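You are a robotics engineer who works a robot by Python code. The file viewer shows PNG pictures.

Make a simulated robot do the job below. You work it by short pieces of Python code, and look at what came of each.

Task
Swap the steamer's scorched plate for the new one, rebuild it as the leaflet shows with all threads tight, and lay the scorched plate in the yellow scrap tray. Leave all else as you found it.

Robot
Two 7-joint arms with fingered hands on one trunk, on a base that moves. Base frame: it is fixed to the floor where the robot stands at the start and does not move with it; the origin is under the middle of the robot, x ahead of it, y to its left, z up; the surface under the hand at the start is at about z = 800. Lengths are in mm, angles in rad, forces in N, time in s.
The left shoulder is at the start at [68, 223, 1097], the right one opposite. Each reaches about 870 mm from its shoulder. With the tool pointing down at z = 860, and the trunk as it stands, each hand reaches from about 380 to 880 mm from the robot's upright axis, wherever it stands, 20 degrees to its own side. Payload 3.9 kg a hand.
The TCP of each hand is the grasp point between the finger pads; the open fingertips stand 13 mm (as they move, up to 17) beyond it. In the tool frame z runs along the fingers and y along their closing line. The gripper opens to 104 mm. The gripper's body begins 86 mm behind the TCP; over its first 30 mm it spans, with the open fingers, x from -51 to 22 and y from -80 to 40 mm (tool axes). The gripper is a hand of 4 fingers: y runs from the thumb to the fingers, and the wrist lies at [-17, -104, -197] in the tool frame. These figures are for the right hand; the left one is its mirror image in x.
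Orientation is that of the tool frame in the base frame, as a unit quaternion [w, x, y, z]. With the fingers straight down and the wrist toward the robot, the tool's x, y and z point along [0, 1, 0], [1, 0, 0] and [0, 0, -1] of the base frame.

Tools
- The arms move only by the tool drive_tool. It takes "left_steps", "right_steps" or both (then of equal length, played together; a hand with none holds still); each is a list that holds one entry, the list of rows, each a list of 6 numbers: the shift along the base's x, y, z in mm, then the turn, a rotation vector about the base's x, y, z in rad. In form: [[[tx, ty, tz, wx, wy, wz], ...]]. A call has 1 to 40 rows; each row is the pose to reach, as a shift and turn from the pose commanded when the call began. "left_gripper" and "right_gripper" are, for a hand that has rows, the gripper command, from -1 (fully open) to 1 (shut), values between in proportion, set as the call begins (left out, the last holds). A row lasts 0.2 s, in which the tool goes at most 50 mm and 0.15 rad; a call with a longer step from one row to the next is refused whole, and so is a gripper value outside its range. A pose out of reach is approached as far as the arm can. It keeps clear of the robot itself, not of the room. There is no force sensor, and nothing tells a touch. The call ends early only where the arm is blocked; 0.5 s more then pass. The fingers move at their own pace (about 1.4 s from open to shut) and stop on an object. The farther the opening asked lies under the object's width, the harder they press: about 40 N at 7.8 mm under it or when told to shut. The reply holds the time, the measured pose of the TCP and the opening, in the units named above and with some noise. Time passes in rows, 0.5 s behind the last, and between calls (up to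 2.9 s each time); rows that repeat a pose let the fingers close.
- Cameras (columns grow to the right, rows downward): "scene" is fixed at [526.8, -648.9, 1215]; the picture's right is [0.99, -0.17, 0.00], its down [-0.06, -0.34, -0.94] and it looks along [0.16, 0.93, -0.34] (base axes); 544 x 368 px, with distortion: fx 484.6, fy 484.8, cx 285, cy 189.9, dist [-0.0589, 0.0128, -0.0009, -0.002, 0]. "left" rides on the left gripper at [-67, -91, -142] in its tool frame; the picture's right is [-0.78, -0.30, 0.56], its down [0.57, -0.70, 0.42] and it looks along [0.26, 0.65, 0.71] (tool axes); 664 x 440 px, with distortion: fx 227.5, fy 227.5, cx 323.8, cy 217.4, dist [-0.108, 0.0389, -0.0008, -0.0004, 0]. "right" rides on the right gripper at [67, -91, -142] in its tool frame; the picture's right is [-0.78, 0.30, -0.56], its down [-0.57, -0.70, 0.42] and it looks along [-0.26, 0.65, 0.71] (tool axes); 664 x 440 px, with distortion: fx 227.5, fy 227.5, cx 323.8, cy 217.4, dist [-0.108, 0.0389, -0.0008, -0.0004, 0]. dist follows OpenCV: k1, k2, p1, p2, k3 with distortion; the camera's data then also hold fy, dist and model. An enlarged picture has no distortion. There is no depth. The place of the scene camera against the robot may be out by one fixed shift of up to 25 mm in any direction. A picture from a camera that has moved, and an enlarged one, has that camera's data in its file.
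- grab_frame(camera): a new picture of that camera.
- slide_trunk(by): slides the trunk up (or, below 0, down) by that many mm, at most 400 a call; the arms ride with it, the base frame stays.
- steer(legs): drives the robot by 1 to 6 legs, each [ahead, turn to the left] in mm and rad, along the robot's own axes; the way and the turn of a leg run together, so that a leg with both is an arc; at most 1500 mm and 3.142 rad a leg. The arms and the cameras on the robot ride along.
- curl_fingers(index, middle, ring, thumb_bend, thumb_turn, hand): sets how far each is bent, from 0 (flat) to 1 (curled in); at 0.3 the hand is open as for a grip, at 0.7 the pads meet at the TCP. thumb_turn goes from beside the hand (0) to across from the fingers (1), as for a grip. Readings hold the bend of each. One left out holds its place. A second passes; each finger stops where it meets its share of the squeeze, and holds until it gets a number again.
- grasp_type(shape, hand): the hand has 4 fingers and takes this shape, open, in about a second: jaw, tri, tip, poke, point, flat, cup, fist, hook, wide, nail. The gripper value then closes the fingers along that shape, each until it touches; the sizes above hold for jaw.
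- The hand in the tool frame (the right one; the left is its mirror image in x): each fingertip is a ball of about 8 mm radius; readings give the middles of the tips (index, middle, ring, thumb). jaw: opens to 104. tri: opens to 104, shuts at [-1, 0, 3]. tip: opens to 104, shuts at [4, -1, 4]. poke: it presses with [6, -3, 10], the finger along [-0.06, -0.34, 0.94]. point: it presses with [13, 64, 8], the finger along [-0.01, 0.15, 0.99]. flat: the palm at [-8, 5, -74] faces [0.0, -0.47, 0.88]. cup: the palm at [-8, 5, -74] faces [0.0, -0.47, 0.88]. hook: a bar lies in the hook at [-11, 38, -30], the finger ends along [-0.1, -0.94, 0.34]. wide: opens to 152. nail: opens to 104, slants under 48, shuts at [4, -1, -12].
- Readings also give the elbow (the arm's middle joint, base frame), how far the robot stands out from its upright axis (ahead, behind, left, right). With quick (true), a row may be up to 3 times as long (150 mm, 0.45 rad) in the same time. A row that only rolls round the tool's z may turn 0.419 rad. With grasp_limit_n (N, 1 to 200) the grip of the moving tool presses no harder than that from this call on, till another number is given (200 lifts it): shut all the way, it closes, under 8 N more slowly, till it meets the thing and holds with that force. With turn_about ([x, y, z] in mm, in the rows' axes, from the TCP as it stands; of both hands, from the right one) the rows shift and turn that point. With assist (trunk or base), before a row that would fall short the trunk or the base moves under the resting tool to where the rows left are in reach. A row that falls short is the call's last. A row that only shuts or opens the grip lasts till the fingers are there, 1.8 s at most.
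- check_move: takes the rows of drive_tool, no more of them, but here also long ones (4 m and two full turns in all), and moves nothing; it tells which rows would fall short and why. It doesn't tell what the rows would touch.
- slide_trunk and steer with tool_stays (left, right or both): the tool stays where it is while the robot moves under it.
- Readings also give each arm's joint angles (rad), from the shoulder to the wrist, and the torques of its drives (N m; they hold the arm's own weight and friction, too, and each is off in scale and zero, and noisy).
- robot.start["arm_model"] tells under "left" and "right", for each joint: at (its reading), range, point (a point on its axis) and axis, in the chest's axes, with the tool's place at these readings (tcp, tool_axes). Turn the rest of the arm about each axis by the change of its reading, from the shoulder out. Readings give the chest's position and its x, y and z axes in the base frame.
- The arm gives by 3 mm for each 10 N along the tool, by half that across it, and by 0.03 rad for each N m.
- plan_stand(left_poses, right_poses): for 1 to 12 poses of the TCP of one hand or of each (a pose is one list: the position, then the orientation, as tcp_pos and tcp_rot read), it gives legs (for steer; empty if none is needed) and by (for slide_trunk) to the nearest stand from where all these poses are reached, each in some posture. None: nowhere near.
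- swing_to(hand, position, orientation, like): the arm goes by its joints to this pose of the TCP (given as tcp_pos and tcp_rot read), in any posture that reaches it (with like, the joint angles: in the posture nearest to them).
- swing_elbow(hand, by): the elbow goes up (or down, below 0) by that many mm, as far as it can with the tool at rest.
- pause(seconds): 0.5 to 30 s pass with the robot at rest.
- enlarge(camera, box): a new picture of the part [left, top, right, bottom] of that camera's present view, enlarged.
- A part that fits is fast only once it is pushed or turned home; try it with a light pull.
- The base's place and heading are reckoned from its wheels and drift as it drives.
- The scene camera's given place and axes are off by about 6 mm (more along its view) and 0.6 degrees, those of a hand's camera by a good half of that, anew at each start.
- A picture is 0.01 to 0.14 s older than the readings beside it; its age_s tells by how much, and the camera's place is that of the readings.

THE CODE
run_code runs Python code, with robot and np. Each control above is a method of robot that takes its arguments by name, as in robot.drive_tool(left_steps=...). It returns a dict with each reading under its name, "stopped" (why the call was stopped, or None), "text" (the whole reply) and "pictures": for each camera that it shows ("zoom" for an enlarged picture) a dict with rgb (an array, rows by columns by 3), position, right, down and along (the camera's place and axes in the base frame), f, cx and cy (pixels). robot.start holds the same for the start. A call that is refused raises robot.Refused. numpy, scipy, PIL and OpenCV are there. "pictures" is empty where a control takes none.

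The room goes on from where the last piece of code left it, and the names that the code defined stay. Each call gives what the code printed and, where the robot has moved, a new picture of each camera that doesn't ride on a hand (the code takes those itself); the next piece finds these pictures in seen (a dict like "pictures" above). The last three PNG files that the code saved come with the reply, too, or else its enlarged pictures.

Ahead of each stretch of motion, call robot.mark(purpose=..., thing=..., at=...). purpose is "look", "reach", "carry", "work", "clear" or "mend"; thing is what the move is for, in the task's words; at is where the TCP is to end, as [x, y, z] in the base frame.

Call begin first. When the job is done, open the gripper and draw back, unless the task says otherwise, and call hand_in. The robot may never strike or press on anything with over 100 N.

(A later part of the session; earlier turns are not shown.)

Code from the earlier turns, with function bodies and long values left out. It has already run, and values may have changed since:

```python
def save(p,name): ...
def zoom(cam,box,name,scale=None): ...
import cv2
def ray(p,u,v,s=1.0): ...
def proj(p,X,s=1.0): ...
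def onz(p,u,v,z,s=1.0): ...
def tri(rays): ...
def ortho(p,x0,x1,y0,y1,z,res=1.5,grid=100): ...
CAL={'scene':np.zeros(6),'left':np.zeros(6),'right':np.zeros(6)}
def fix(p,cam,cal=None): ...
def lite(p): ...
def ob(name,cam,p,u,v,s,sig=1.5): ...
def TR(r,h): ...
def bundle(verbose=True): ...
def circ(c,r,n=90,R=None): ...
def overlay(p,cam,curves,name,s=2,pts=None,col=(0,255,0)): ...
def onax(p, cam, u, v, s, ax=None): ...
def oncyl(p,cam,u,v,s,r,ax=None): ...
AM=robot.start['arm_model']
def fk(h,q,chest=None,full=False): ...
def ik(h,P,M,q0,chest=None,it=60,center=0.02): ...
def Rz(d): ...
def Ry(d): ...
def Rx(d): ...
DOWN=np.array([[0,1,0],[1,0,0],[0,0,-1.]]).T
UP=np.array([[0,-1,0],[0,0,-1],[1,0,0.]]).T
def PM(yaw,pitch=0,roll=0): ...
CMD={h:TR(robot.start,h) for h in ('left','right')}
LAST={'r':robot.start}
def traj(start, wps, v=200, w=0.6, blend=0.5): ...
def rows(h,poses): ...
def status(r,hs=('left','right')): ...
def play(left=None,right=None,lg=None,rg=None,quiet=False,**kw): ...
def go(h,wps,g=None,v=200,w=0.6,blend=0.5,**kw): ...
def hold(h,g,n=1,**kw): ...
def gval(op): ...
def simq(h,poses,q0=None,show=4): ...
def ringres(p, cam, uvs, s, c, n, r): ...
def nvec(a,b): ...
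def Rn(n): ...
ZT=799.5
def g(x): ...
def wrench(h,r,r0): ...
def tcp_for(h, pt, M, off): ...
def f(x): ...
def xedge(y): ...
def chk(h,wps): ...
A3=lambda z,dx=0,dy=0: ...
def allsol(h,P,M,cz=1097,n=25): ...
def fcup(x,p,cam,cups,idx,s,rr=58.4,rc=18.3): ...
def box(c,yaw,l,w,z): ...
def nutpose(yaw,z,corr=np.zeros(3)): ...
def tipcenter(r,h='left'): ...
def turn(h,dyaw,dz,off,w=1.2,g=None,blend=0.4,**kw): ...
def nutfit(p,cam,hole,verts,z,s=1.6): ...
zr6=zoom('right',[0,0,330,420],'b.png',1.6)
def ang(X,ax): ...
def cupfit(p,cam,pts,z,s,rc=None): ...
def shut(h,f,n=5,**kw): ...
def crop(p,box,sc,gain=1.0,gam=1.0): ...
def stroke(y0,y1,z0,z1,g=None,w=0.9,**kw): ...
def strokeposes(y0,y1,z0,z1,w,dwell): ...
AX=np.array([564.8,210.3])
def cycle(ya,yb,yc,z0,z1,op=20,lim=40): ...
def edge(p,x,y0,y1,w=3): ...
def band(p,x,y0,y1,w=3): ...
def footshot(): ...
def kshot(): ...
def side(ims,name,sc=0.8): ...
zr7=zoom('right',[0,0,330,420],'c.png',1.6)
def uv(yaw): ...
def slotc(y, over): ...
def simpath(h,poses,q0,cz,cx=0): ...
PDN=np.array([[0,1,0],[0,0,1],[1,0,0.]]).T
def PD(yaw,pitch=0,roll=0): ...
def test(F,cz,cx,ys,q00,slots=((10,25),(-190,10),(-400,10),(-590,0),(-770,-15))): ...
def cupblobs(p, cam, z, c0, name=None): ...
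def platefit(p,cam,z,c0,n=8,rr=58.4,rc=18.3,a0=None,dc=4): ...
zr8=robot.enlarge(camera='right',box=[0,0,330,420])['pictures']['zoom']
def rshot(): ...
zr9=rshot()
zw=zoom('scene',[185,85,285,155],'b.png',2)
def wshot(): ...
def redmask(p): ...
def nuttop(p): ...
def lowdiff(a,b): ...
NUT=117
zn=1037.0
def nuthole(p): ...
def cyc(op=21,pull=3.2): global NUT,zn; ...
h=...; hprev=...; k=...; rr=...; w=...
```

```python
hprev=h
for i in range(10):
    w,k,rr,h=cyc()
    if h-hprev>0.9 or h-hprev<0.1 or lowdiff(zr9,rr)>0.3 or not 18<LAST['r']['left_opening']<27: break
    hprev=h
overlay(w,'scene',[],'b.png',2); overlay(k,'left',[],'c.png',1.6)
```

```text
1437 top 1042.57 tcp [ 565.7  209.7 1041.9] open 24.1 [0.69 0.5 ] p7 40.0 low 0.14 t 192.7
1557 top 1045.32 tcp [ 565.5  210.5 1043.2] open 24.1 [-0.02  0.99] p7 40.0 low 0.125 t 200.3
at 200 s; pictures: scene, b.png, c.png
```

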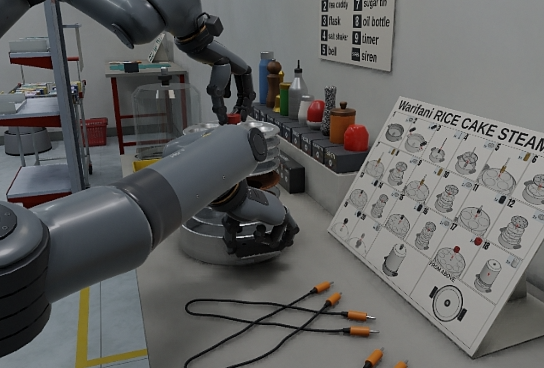

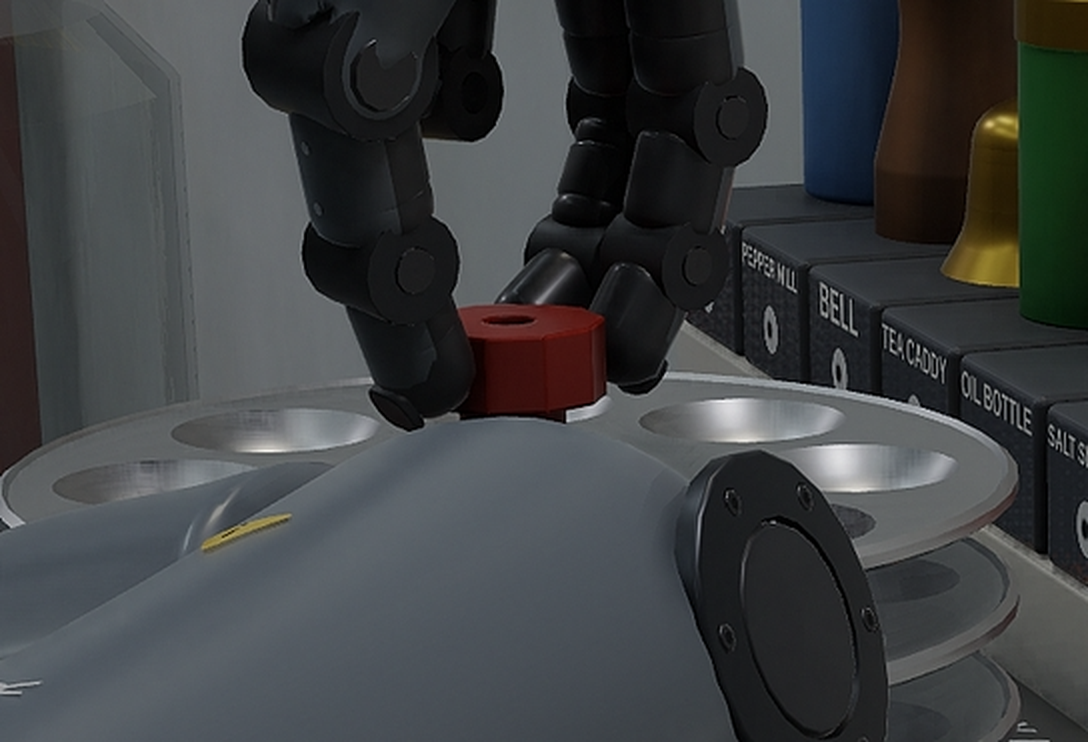

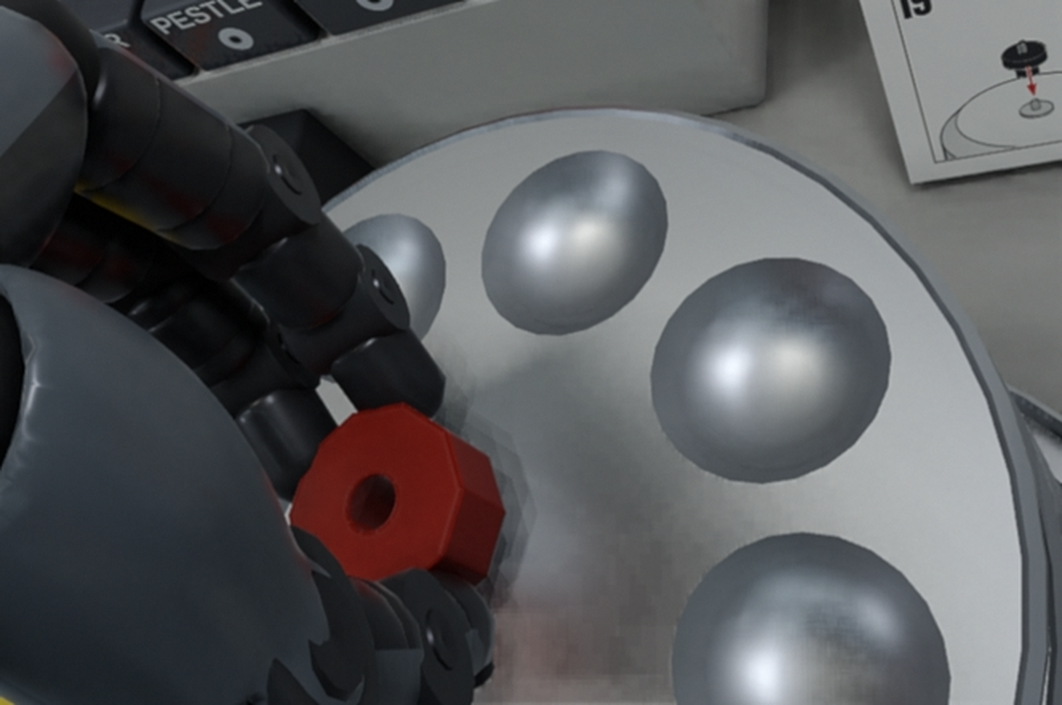

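```python
NUTOFF=CMD['left'][0][2]-(1045.3-18.5)   # commanded TCP height above the nut's foot
print(NUTOFF, CMD['left'][0])
NP=np.array([640.,398.]); MP=Rz(-20)@DOWN
robot.mark(purpose='carry',thing='red nut',at=[640,398,ZT+NUTOFF])
P0,M0=CMD['left']
r=hold('right',gval(90),3,quiet=True)
wl=[(P0+[0,0,22],M0,40),(np.array([590,290,1085.]),Rz(10)@DOWN),(np.array([*NP,1000.]),MP),(np.array([*NP,ZT+NUTOFF+22]),MP)]
PR,MR=CMD['right']
wr=[(PR-MR[:,2]*60,MR,80),(np.array([560,-40,1000.]),Rz(5)@Rx(8)@DOWN),(np.array([500,-190,1060.]),DOWN)]
assert chk('left',wl+[(np.array([*NP,ZT+NUTOFF]),MP)]) and chk('right',wr)
r=play(left=traj(CMD['left'],wl,v=170,w=0.65),right=traj(CMD['right'],wr,v=150))
print(r['left_fingertips'])
k=kshot(); overlay(k,'left',[],'c.png',1.6)
zw=zoom('scene',[185,90,285,160],'a.png',2)
Rs=robot.grab_frame(camera='right')['pictures']['right']; overlay(Rs,'right',[],'b.png',1.6)
```

```text
17.420000000000982 [ 565.53  209.61 1044.22]
left hand would fall short: row 4, 5 (row 4: joint 1, 2 at its end (1 is at the shoulder); short by 28.0 mm and 0.0 rad; another posture of the arm reaches the last pose; with assist the robot looks for a place from which the rows are in reach)
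left fingertips at the last pose, as now bent (base frame): [[656.0, 384.0, 814.0], [662.0, 403.0, 814.0], [648.0, 429.0, 882.0], [622.0, 406.0, 814.0]]
Traceback (most recent call last):
  File "code75", line 11, in <module>
    assert chk('left',wl+[(np.array([*NP,ZT+NUTOFF]),MP)]) and chk('right',wr)
           ^^^^^^^^^^^^^^^^^^^^^^^^^^^^^^^^^^^^^^^^^^^^^^^^^^^^^^^^^^^^^^^^^^^
AssertionError
at 202 s; pictures: scene
```

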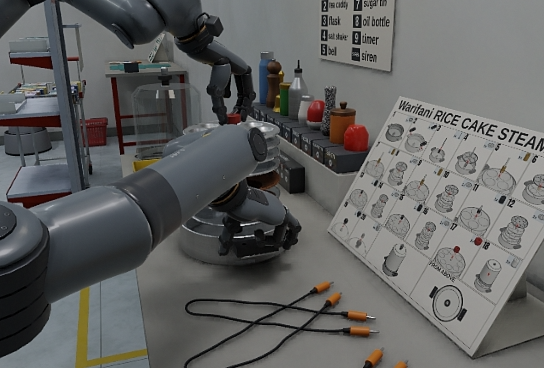

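```python
for yaw in (-20,0,20):
  for spot in [(400,380),(455,392),(515,402),(575,410),(640,398)]:
    MPx=Rz(yaw)@DOWN
    w_=[(P0+[0,0,22],M0),(np.array([540,320,1085.]),Rz(10)@DOWN),(np.array([*spot,1000.]),MPx),(np.array([*spot,900.]),MPx),(np.array([*spot,812.]),MPx)]
    t=robot.check_move(left_steps=[rows('left',w_)])['text'].split('\n')[0]; print(yaw,spot,t[:140])
for spot in [(400,380),(515,402),(640,398)]:
    for q0 in ([0.8,1.0,-0.5,1.8,1.3,-1.2,0.8],[-0.5,2.2,0.7,2,1.6,-0.8,1]):
        q,e,a=ik('left',np.array([*spot,812.]),Rz(-20)@DOWN,q0,it=80,center=0.03); print(spot,q,round(e,1),fk('left',q,None,True)[2][3].round(0))
```

```text
-20 (400, 380) every row is in reach
-20 (455, 392) every row is in reach
-20 (515, 402) every row is in reach
-20 (575, 410) every row is in reach
-20 (640, 398) left hand would fall short: row 5 (row 5: joint 1, 2 at its end (1 is at the shoulder); short by 54.0 mm and 0.0 rad; another posture of the
0 (400, 380) left hand would fall short: row 4 (row 4: joint 1, 4 at its end (1 is at the shoulder); short by 63.0 mm and 0.0 rad; another posture of the
0 (455, 392) every row is in reach
0 (515, 402) every row is in reach
0 (575, 410) every row is in reach
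0 (640, 398) left hand would fall short: row 5 (row 5: joint 1, 2 at its end (1 is at the shoulder); short by 23.0 mm and 0.0 rad; another posture of the
20 (400, 380) left hand would fall short: row 3, 4, 5 (row 3: joint 4 at its end (1 is at the shoulder); short by 20.0 mm and 0.017 rad; another posture o
20 (455, 392) every row is in reach
20 (515, 402) every row is in reach
20 (575, 410) every row is in reach
20 (640, 398) left hand would fall short: row 5 (row 5: joint 1, 2 at its end (1 is at the shoulder); short by 26.0 mm and 0.0 rad; another posture of the
(400, 380) [-0.55  0.9   0.37  2.4   1.06 -1.16 -0.05] 0.0 [-39. 449. 947.]
(400, 380) [-0.55  0.89  0.37  2.4   1.06 -1.16 -0.05] 0.0 [-39. 449. 946.]
(515, 402) [-0.15  1.42 -0.06  2.03  1.29 -0.81  0.1 ] 0.0 [  77.  509. 1050.]
(515, 402) [-0.83  2.19  0.29  1.98  1.79 -0.18  0.12] 0.0 [ 147.  467. 1228.]
(640, 398) [ 0.48  1.14 -0.43  1.57  1.24 -0.98 -0.04] 0.0 [ 196.  470. 1001.]
(640, 398) [-1.13  2.55  0.73  1.33  2.72 -0.37 -0.58] 98.6 [ 238.  405. 1232.]
at 202 s; pictures: scene
```

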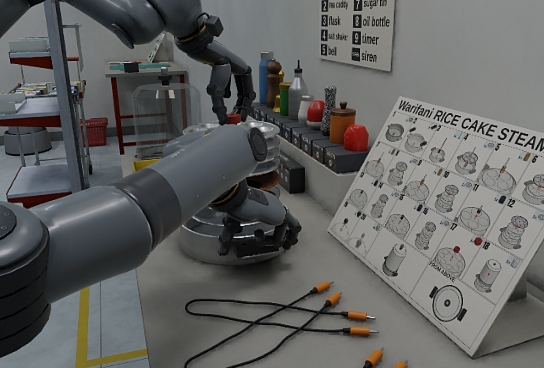

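```python
NP=np.array([505.,403.]); MP=Rz(-10)@DOWN
robot.mark(purpose='carry',thing='red nut',at=[505,403,ZT+NUTOFF])
wl=[(P0+[0,0,22],M0,40),(np.array([540,300,1075.]),Rz(15)@DOWN),(np.array([NP[0]-10,NP[1],1010.]),MP),(np.array([*NP,ZT+NUTOFF+22]),MP)]
assert chk('left',wl+[(np.array([*NP,ZT+NUTOFF]),MP)]) and chk('right',wr)
r=play(left=traj(CMD['left'],wl,v=170,w=0.65),right=traj(CMD['right'],wr,v=150))
print(r['left_fingertips'])
k=kshot(); overlay(k,'left',[],'c.png',1.6)
zw=zoom('scene',[185,90,285,160],'a.png',2)
Rs=robot.grab_frame(camera='right')['pictures']['right']; overlay(Rs,'right',[],'b.png',1.6)
```

```text
every row is in reach
every row is in reach
left P [506.5 404.4 838. ] err [ 1.5  1.4 -0.9] [-0.2  0.1  0.3] open 24.3 q [-0.85, 1.92, 0.42, 2.09, 1.26, -0.44, 0.61] elbow [94.5, 497.2, 1189.3]
right P [ 497.9 -190.1 1060.3] err [-2.1 -0.1  0.3] [-0.1  0.4  0.2] open 89.1 q [1.28, 1.55, -0.78, 2.03, -1.67, 1.42, -2.31] elbow [204.2, -475.1, 1183.0]
t 206.0 chest [-0.3, 0.8, 1096.4] stopped None
[[-9.6, 20.8, 3.8], [11.3, 19.0, 2.8], [30.1, -4.7, -65.5], [-0.3, -19.2, 1.8]]
5.28 times; it has an f, cx and cy of its own (371, 544, 3)
at 206 s; pictures: scene, c.png, a.png, b.png
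```

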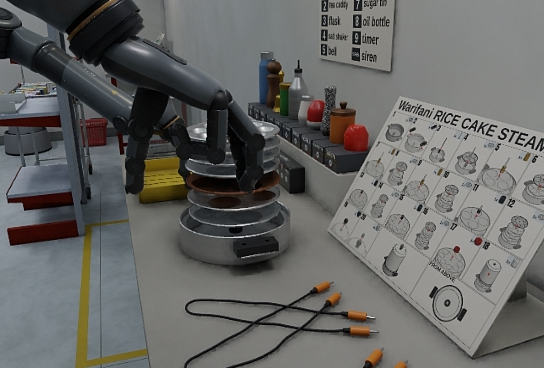

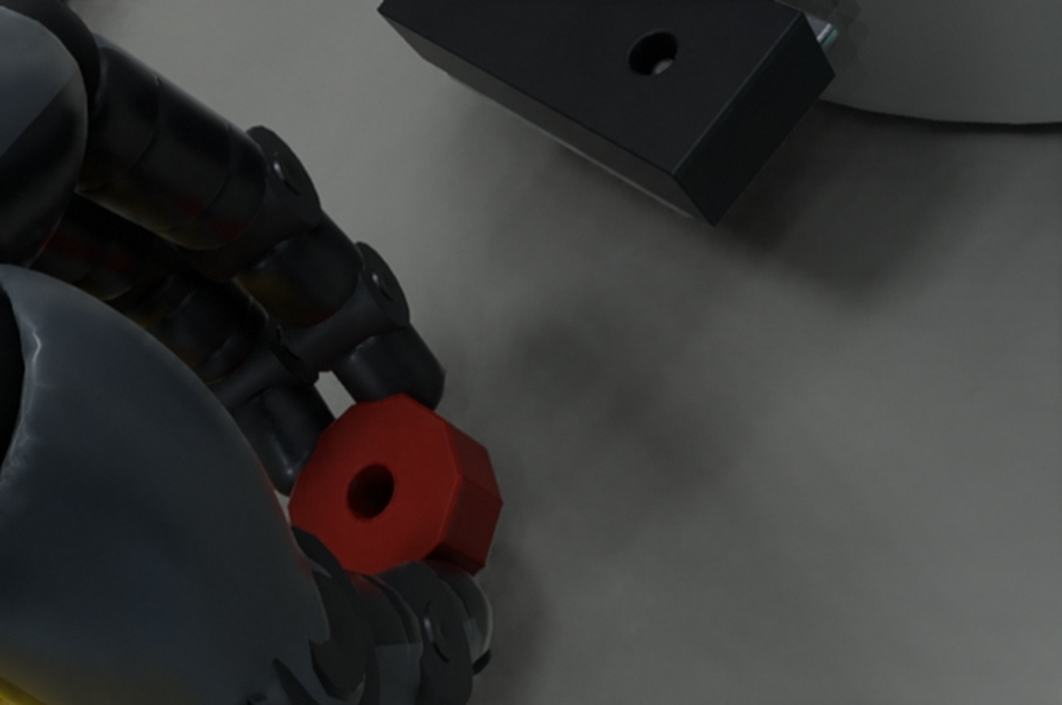

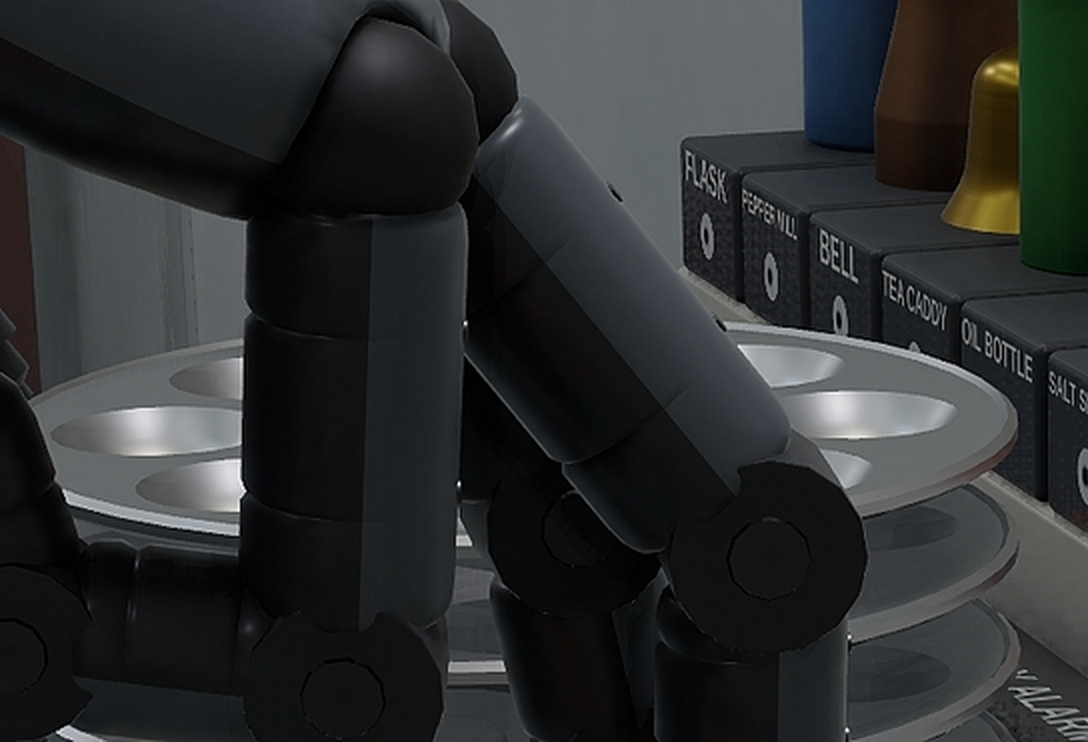

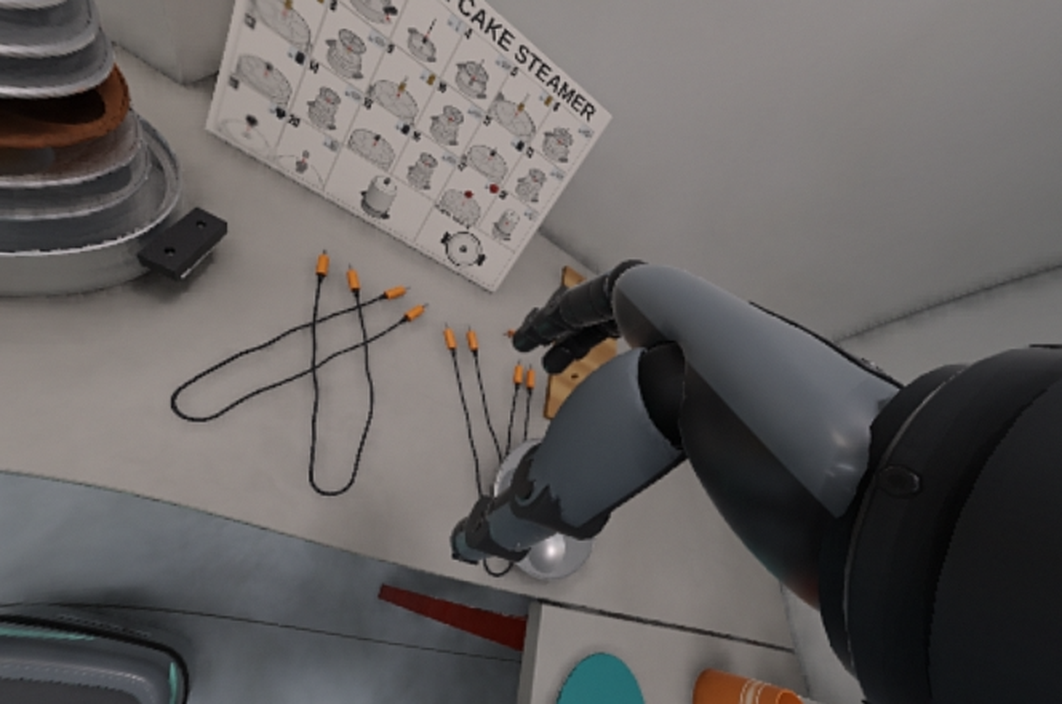

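```python
zs2=zoom('right',[220,250,520,440],'a.png',1.6)
ortho(fix(Rs,'right'),150,900,-1100,300,ZT,res=1.3,grid=100).save('b.png')
zs3=zoom('right',[260,260,390,385],'c.png',1.6)
```

```text
2.05 times; it has an f, cx and cy of its own (441, 664, 3)
3.25 times; it has an f, cx and cy of its own (441, 664, 3)
at 206 s; pictures: a.png, b.png, c.png
```

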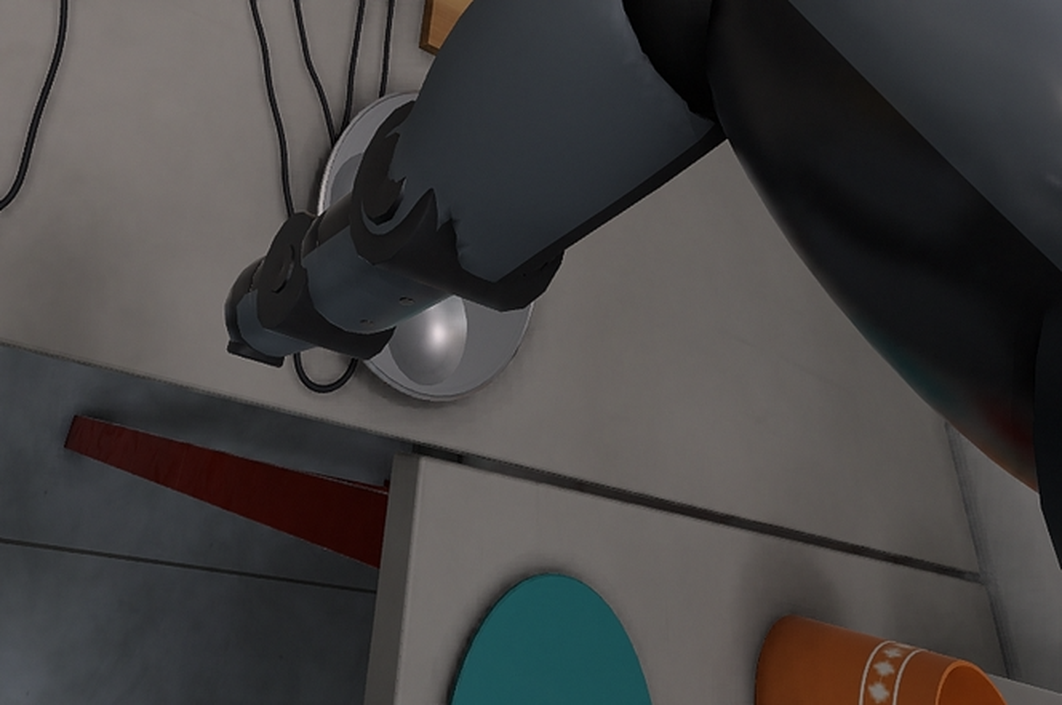

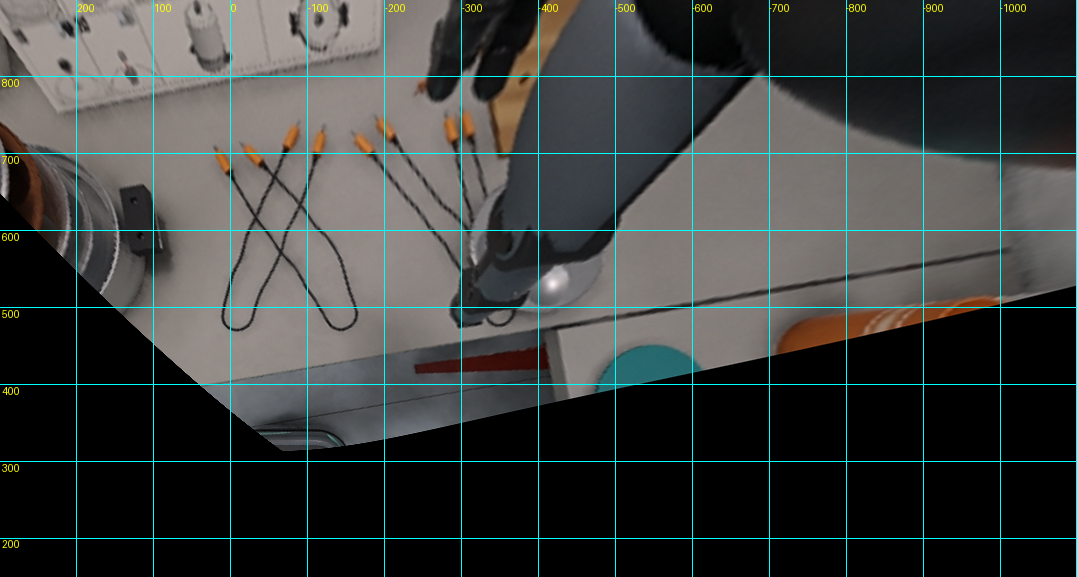

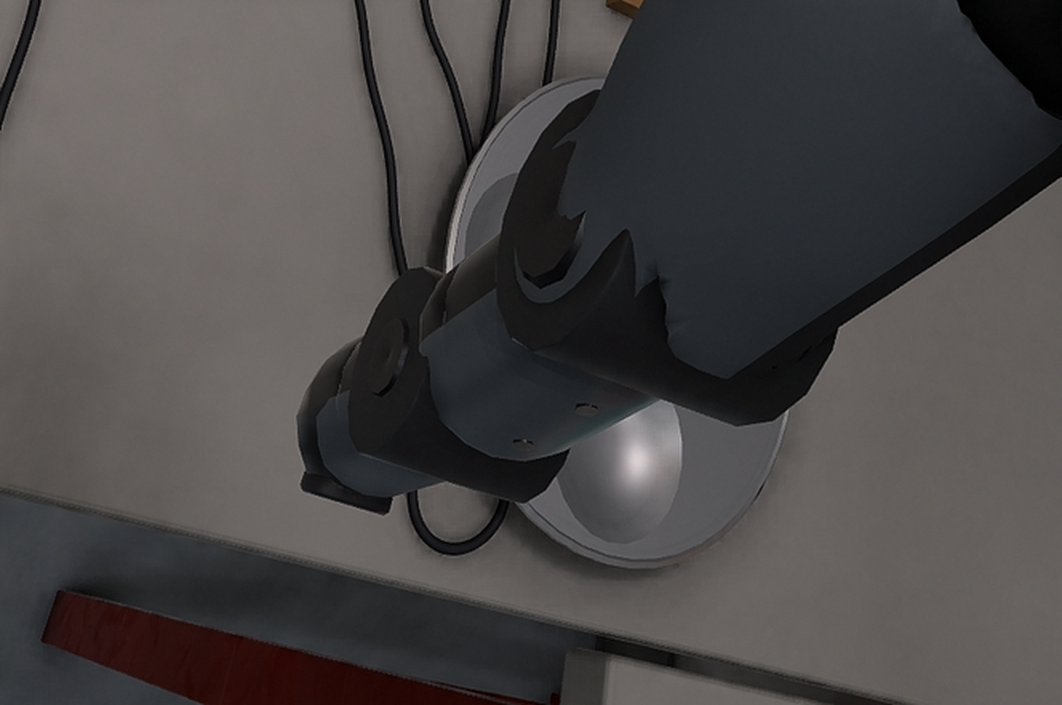

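```python
NP=np.array([660.,402.]); MP=Rz(-20)@DOWN
robot.mark(purpose='carry',thing='red nut',at=[660,402,ZT+NUTOFF])
r=robot.swing_elbow(hand='left',by=-150); LAST['r']=r; status(r,['left'])
wl=[(np.array([580,412,850.]),MP),(np.array([*NP,ZT+NUTOFF+16]),MP)]
assert chk('left',wl+[(np.array([*NP,ZT+NUTOFF]),MP)])
r=go('left',wl,v=150)
k=zoom('left',[270,170,430,300],'c.png',1.6)
```

```text
left P [506.9 404.  837.8] err [ 1.9  1.  -1.1] [-0.1 -0.1 -0.1] open 24.2 q [-0.24, 1.37, 0.08, 2.12, 1.13, -0.92, 0.34] elbow [57.7, 507.7, 1039.9]
t 207.8 chest [-0.2, 0.7, 1097.5] stopped None
every row is in reach
left P [660.8 402.8 832.3] err [ 0.8  0.8 -0.6] [ 0.1  0.1 -0. ] open 23.7 q [0.56, 1.1, -0.42, 1.48, 1.25, -1.05, -0.09] elbow [213.7, 458.9, 1001.6]
t 210.0 chest [-0.2, 0.8, 1097.5] stopped None
3.27 times; it has an f, cx and cy of its own (441, 664, 3)
at 210 s; pictures: scene, c.png
```

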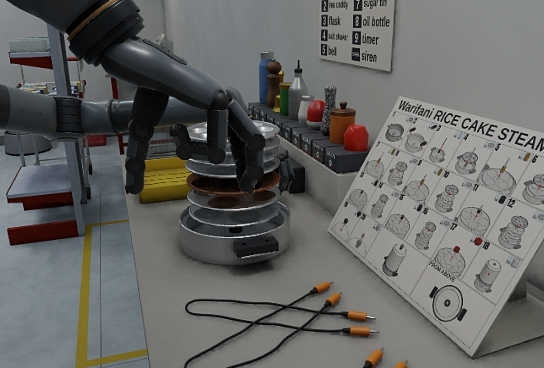

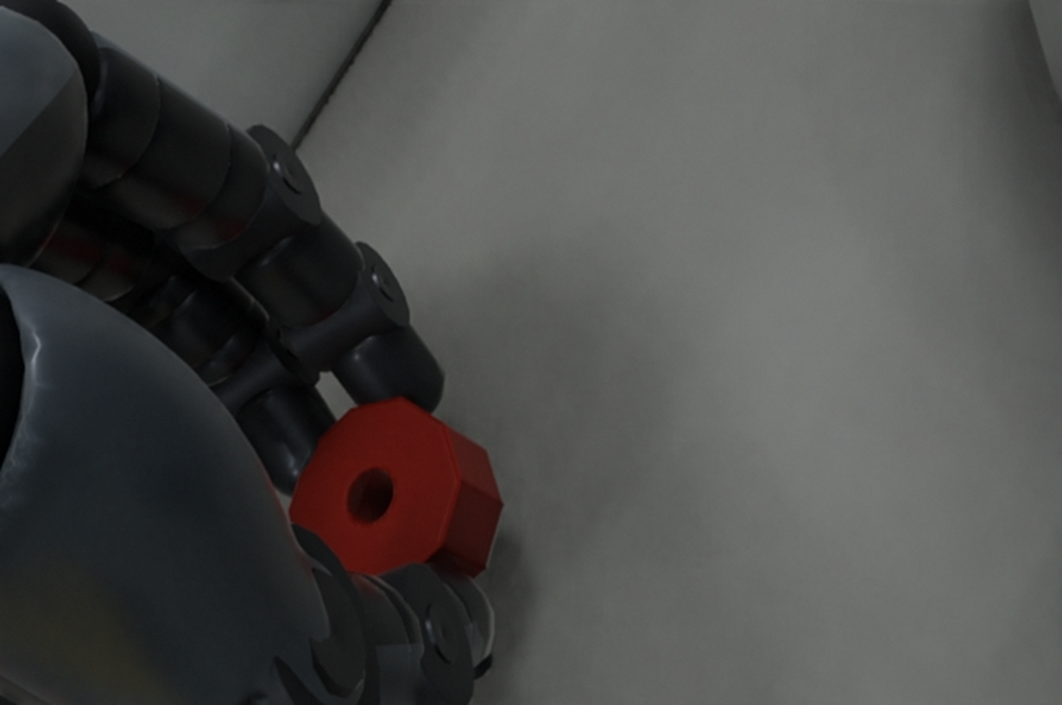

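```python
from PIL import Image
ps=robot.grab_frame(camera='scene')['pictures']['scene']
pl=robot.grab_frame(camera='left')['pictures']['left']
pr=robot.grab_frame(camera='right')['pictures']['right']
Image.fromarray(ps['rgb']).resize((1088,736),Image.LANCZOS).save('s.png')
Image.fromarray(pl['rgb']).resize((1328,880),Image.LANCZOS).save('l.png')
Image.fromarray(pr['rgb']).resize((1328,880),Image.LANCZOS).save('r.png')
```

```text
at 210 s; pictures: s.png, l.png, r.png
```

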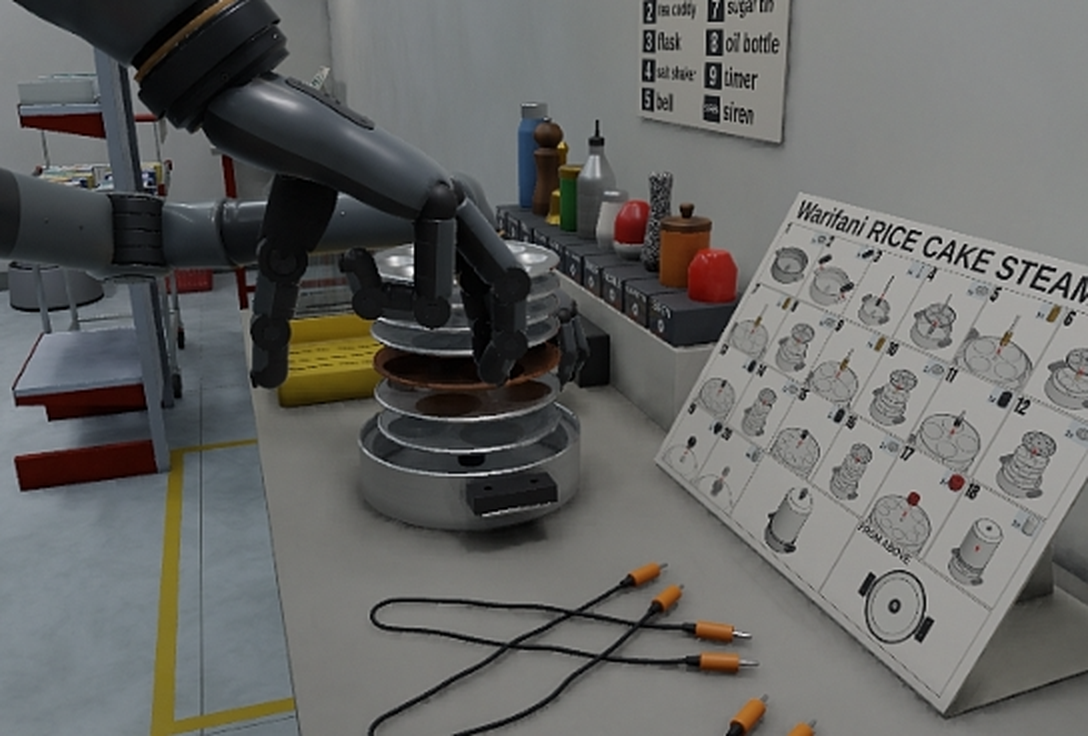

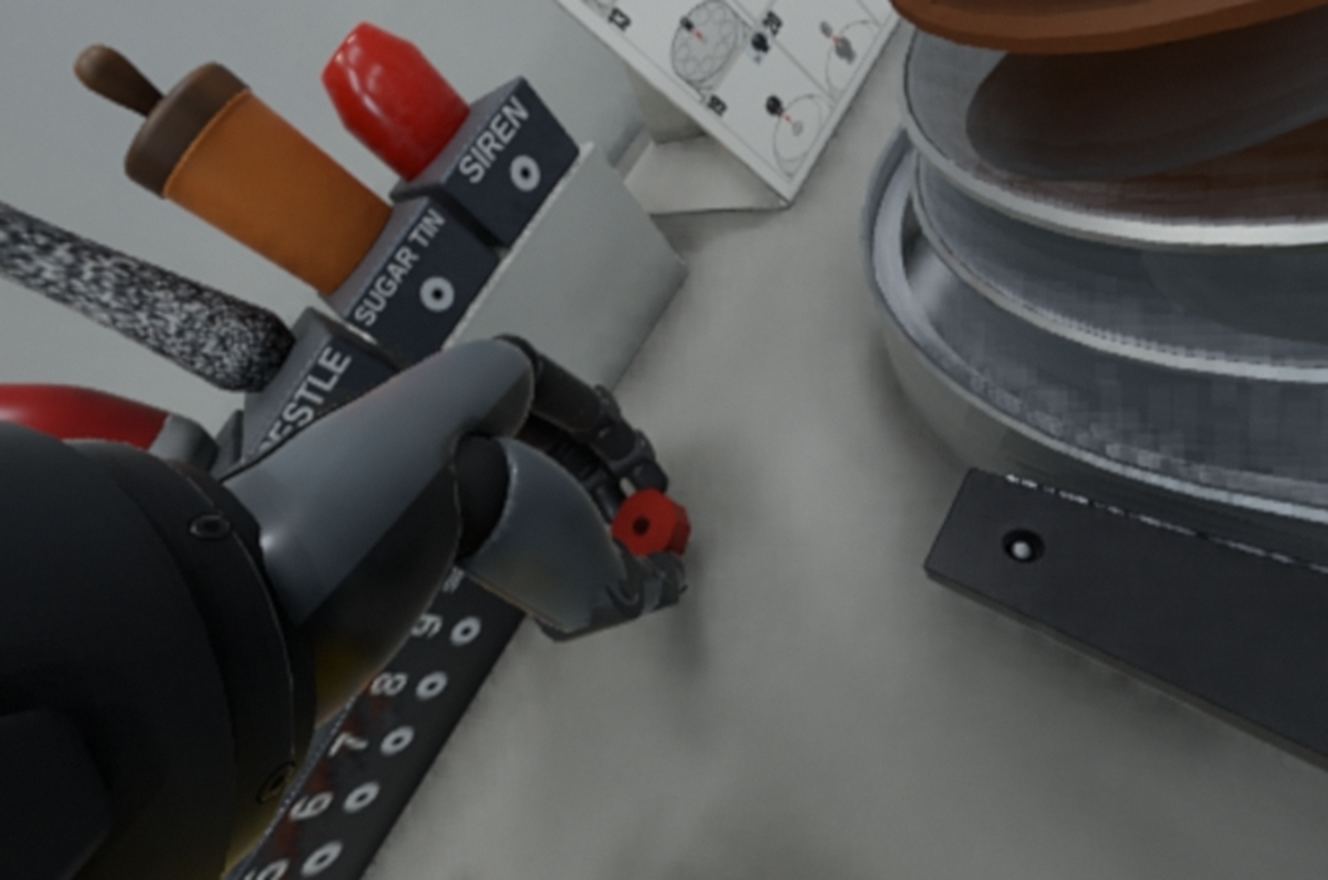

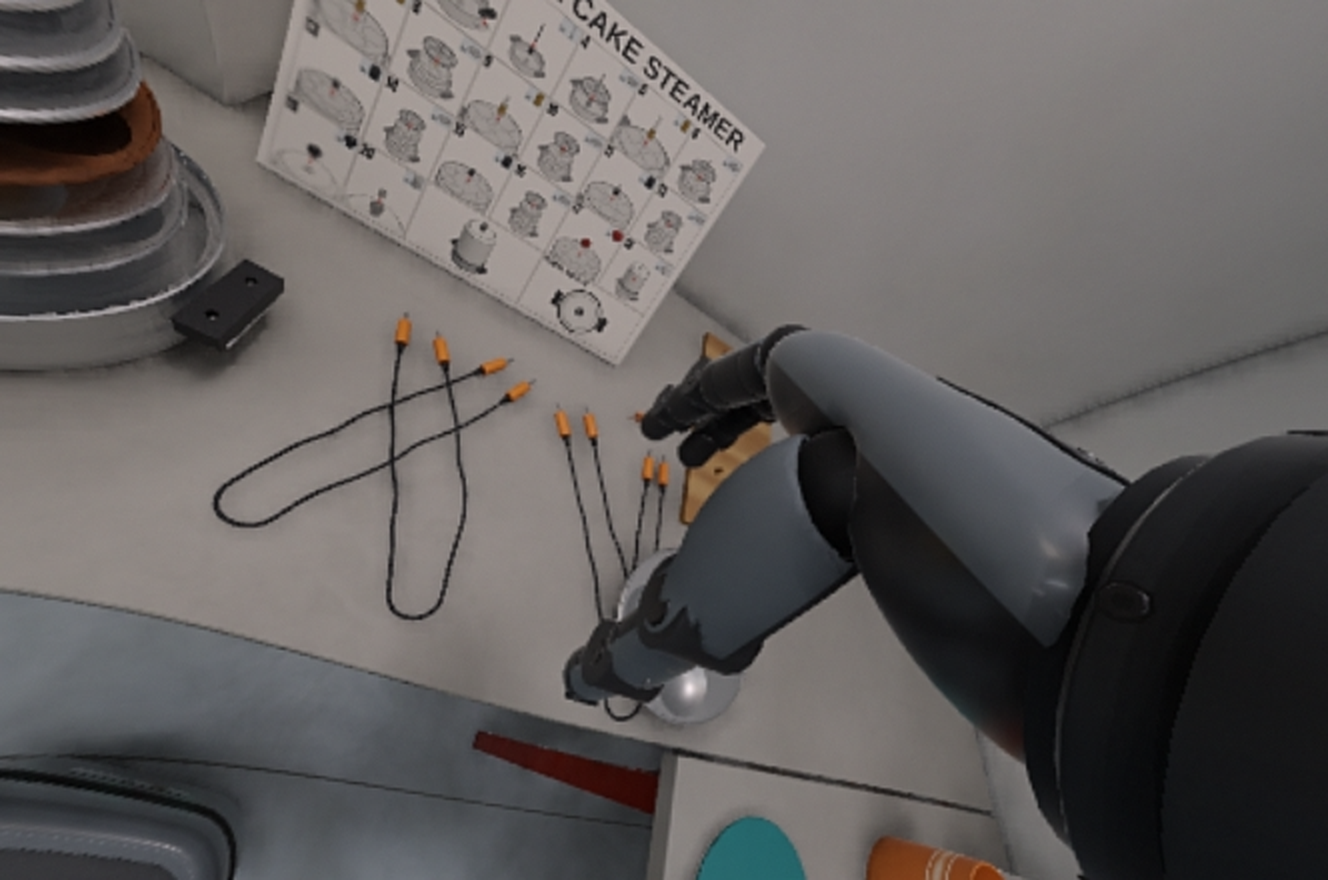

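```python
print(PDN,UP,DOWN,NP,MP,NUTOFF,CAL)
p=zoom('left',[270,190,400,320],'z.png')
```

```text
[[0. 0. 1.]
 [1. 0. 0.]
 [0. 1. 0.]] [[ 0.  0.  1.]
 [-1.  0.  0.]
 [ 0. -1.  0.]] [[ 0.  1.  0.]
 [ 1.  0.  0.]
 [ 0.  0. -1.]] [660. 402.] [[ 0.34  0.94  0.  ]
 [ 0.94 -0.34  0.  ]
 [ 0.    0.   -1.  ]] 17.420000000000982 {'scene': array([-21.68,   4.81,   6.7 ,   0.01,   0.01,   0.  ]), 'left': array([-0.9 , -1.84, -1.7 ,  0.  ,  0.  ,  0.  ]), 'right': array([-0.86, -0.12,  3.26,  0.  , -0.  , -0.  ])}
3.29 times; it has an f, cx and cy of its own (441, 664, 3)
at 210 s; pictures: z.png
```

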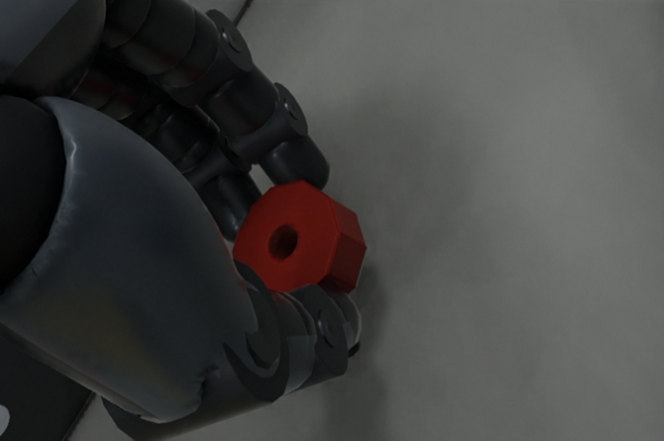

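```python
robot.mark(purpose='carry',thing='red nut',at=[660,402,817])
go('left',[(np.array([660,402,ZT+NUTOFF+0.5]),MP)],v=40,blend=0.2)
p0=zoom('left',[270,190,400,320],'z0.png')
robot.mark(purpose='clear',thing='red nut',at=[580,370,1100])
hold('left',gval(44),3)
p1=zoom('left',[270,190,400,320],'z1.png')
```

```text
left P [661.  403.8 816.3] err [ 1.   1.8 -1.1] [ 0.1  0.1 -0. ] open 23.4 q [0.55, 1.08, -0.43, 1.47, 1.24, -1.02, -0.1] elbow [214.3, 459.4, 998.5]
t 211.1 chest [-0.2, 0.8, 1097.5] stopped None
3.29 times; it has an f, cx and cy of its own (441, 664, 3)
left P [661.2 403.9 816.1] err [ 1.2  1.9 -1.3] [ 0.1  0.1 -0. ] open 43.6 q [0.56, 1.08, -0.43, 1.46, 1.24, -1.02, -0.1] elbow [212.9, 459.3, 1001.5]
t 212.9 chest [-0.2, 0.9, 1097.5] stopped None
3.29 times; it has an f, cx and cy of its own (441, 664, 3)
at 213 s; pictures: scene, z0.png, z1.png
```

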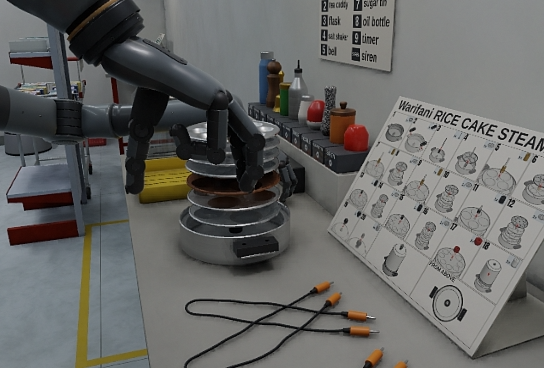

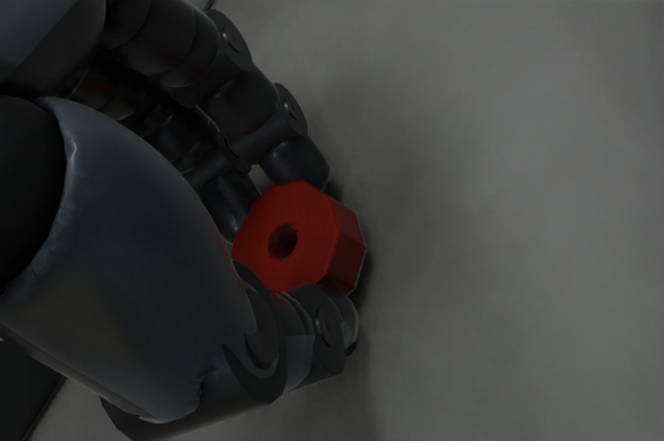

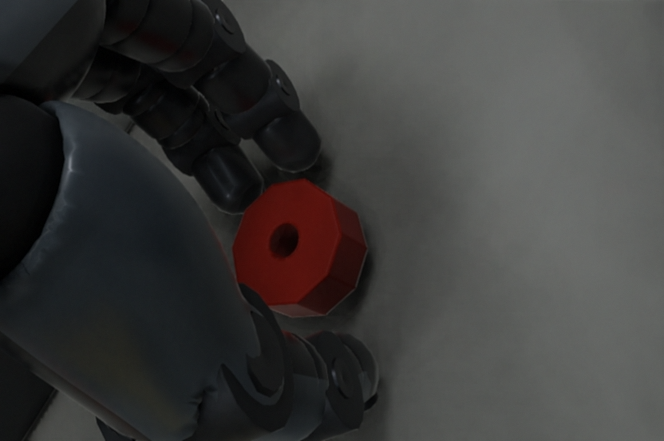

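```python
NUTPARK=(CMD['left'],p1,TR(LAST['r'],'left'))
LW=(np.array([585,375,1090.]),Rz(-20)@DOWN)
chk('left',[(np.array([660,402,900.]),MP),LW])
go('left',[(np.array([660,402,870.]),MP,120),(np.array([640,400,960.]),MP),LW],v=220)
NEWC=np.array([577,-398.]); CP=slotc(-310,27)[:2]; d=(CP-NEWC)/np.linalg.norm(CP-NEWC); print(CP,d)
yawp=np.degrees(np.arctan2(d[1],d[0]))-96.2; MPUSH=Rz(yawp)@DOWN
S0=np.append(NEWC-96*d,ZT+15); S1=np.append(CP-86*d,ZT+15); print(yawp,S0,S1)
chk('right',[(S0+[0,0,110],MPUSH),(S0,MPUSH),(S1,MPUSH)])
_=simq('right',traj(CMD['right'],[(S0+[0,0,110],MPUSH),(S0,MPUSH),(S1,MPUSH)]),show=3)
pl=robot.grab_frame(camera='left')['pictures']['left']
Image.fromarray(pl['rgb']).resize((1328,880),Image.LANCZOS).save('l.png')
```

```text
every row is in reach
left P [ 587.   376.4 1088.9] err [ 2.   1.4 -1.1] [0.  0.  0.2] open 43.6 q [0.75, 1.39, -0.16, 1.76, 1.52, -1.48, 0.14] elbow [199.2, 484.8, 1099.1]
t 215.5 chest [-0.2, 0.8, 1097.2] stopped None
[ 518.31 -310.  ] [-0.55  0.83]
27.500360256991428 [ 630.27 -477.87  814.5 ] [ 566.03 -381.55  814.5 ]
right hand would fall short: row 1, 2, 3 (row 1: joint 7 at its end (1 is at the shoulder); short by 189.0 mm and 0.262 rad; another posture of the arm reaches the last pose; with assist the robot looks for a place from which the rows are in reach)
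right fingertips at the last pose, as now bent (base frame): [[605.0, -347.0, 811.0], [617.0, -367.0, 811.0], [572.0, -411.0, 869.0], [517.0, -406.0, 812.0]]
0 [ 503. -197. 1056.] [ 1.24  1.57 -0.76  2.02 -1.67  1.39 -2.34] err 0.0 0.00 elb [ 196. -480. 1177.]
3 [ 541. -280. 1017.] [ 1.01  1.72 -0.77  1.87 -1.51  1.09 -2.78] err 0.0 0.00 elb [ 153. -494. 1175.]
6 [ 586. -379.  971.] [ 0.63  1.56 -0.47  1.5  -1.4   1.06 -2.98] err 14.8 0.38 elb [ 163. -500. 1117.]
9 [ 625. -467.  916.] [ 0.69  1.2  -0.29  0.94 -1.54  1.26 -2.98] err 36.6 0.94 elb [ 223. -470. 1048.]
12 [ 620. -463.  824.] [ 0.57  1.09 -0.27  0.9  -1.55  1.14 -2.98] err 41.2 1.06 elb [ 218. -460. 1008.]
15 [ 571. -389.  814.] [ 0.28  1.22 -0.23  1.4  -1.57  1.01 -2.98] err 28.8 0.74 elb [ 153. -486. 1005.]
16 [ 566. -382.  814.] [ 0.26  1.23 -0.23  1.44 -1.57  0.99 -2.98] err 27.6 0.71 elb [ 149. -489. 1009.]
at 215 s; pictures: scene, l.png
```

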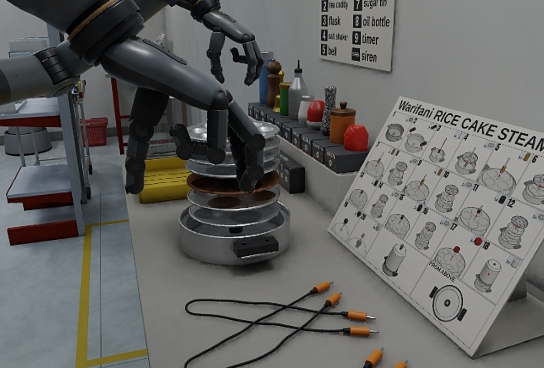

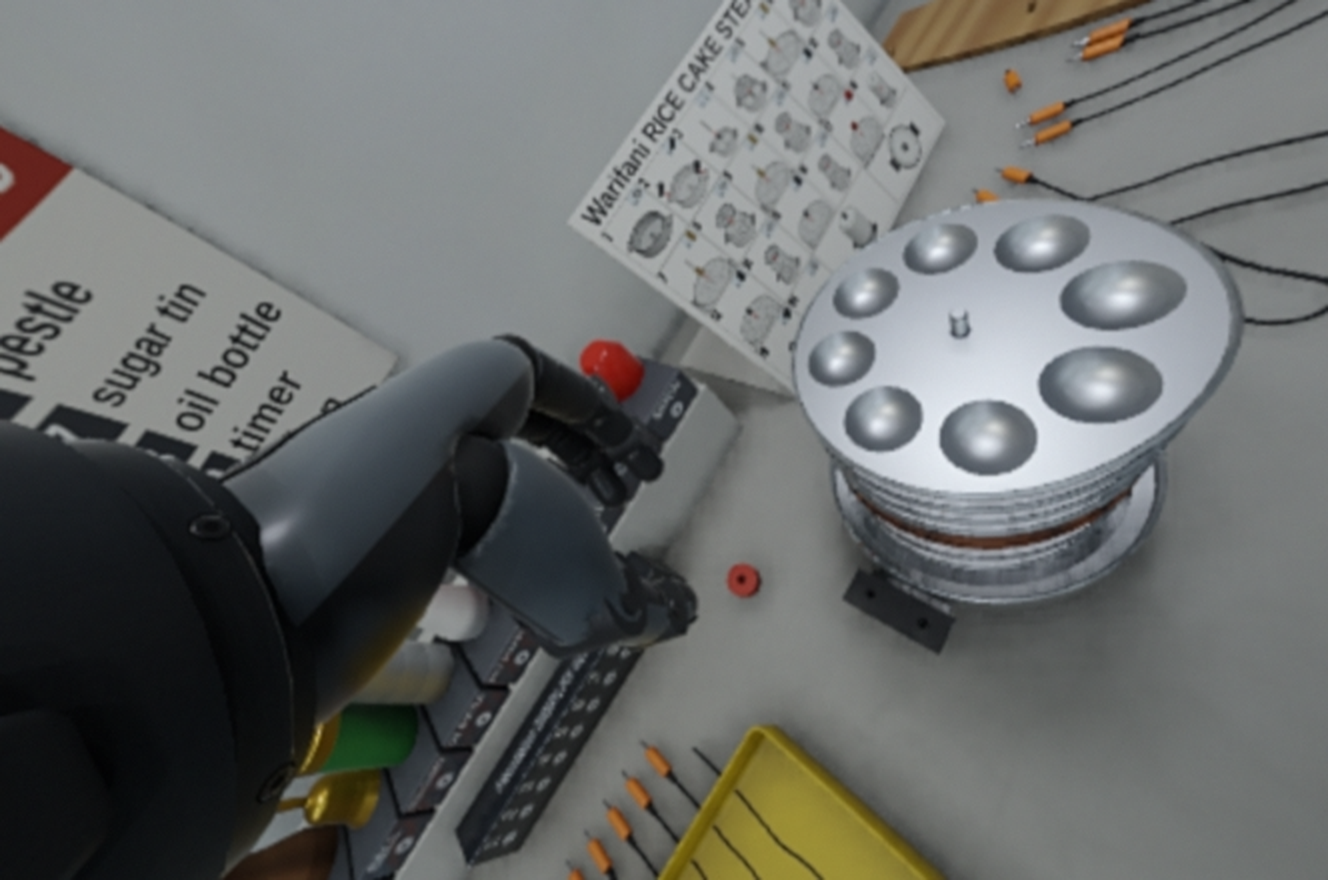

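```python
print(AM['right']['range'])
H0=(S0+[-10,15,130],MPUSH)
q,e,a=ik('right',H0[0],H0[1],[0.56,1.1,-0.42,1.48,1.25,-1.05,-0.09]); print(q.round(2),e,a)
qH=q
n=uv(9.4)
Cc=np.append(CP,ZT+9)
path=traj(H0,[(S0,MPUSH),(S1,MPUSH),(S1+[0,0,80],MPUSH),(Cc-200*n+[0,0,120],PD(12,-30)),(Cc-130*n,PD(10,0)),(Cc-81*n,PD(10,0))])
Q=simq('right',path,q0=qH,show=3)
p=zoom('left',[430,120,530,190],'z.png')
```

```text
[[-1.15192, 2.96706], [-0.40143, 2.56563], [-2.56563, 2.56563], [0.03491, 2.51327], [-2.86234, 2.86234], [-2.00713, 2.00713], [-3.00197, 3.00197]]
[ 0.58  1.29 -0.22  1.47  1.54 -1.27 -0.33] 1.6077746776921858e-13 7.679435547683953e-16
0 [ 621. -464.  936.] [ 0.57  1.28 -0.22  1.47  1.54 -1.26 -0.34] err 0.0 0.00 elb [ 195. -484. 1051.]
3 [ 626. -471.  843.] [ 0.49  1.17 -0.27  1.39  1.48 -1.13 -0.44] err 0.0 0.00 elb [ 194. -475. 1015.]
6 [ 582. -405.  818.] [ 0.24  1.23 -0.23  1.75  1.38 -1.   -0.19] err 0.0 0.00 elb [ 145. -489. 1008.]
9 [ 552. -379.  888.] [ 0.07  1.36 -0.01  1.99  1.42 -1.   -0.04] err 0.0 0.00 elb [ 110. -504. 1040.]
12 [ 479. -368.  907.] [-0.54  1.09  0.47  2.36  1.24 -0.76 -0.03] err 0.0 0.00 elb [ -19. -480.  992.]
15 [ 399. -355.  918.] [-0.92  0.6   0.61  2.49  1.44 -0.5  -0.48] err 76.9 0.15 elb [-147. -372.  959.]
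18 [ 335. -343.  918.] [-1.04  0.07  0.67  2.49  2.24 -0.69 -1.4 ] err 68.8 0.14 elb [-183. -221.  935.]
21 [ 367. -335.  848.] [-0.7  -0.22  0.6   2.2   2.38 -1.06 -1.86] err 0.0 0.00 elb [ -92. -162.  859.]
24 [ 430. -325.  808.] [-0.41 -0.23  0.64  1.86  2.43 -1.2  -2.07] err 0.0 0.00 elb [ -18. -169.  824.]
25 [ 438. -323.  808.] [-0.38 -0.23  0.64  1.85  2.41 -1.19 -2.07] err 0.0 0.00 elb [ -12. -170.  823.]
5.73 times; it has an f, cx and cy of its own (441, 664, 3)
at 215 s; pictures: z.png
```

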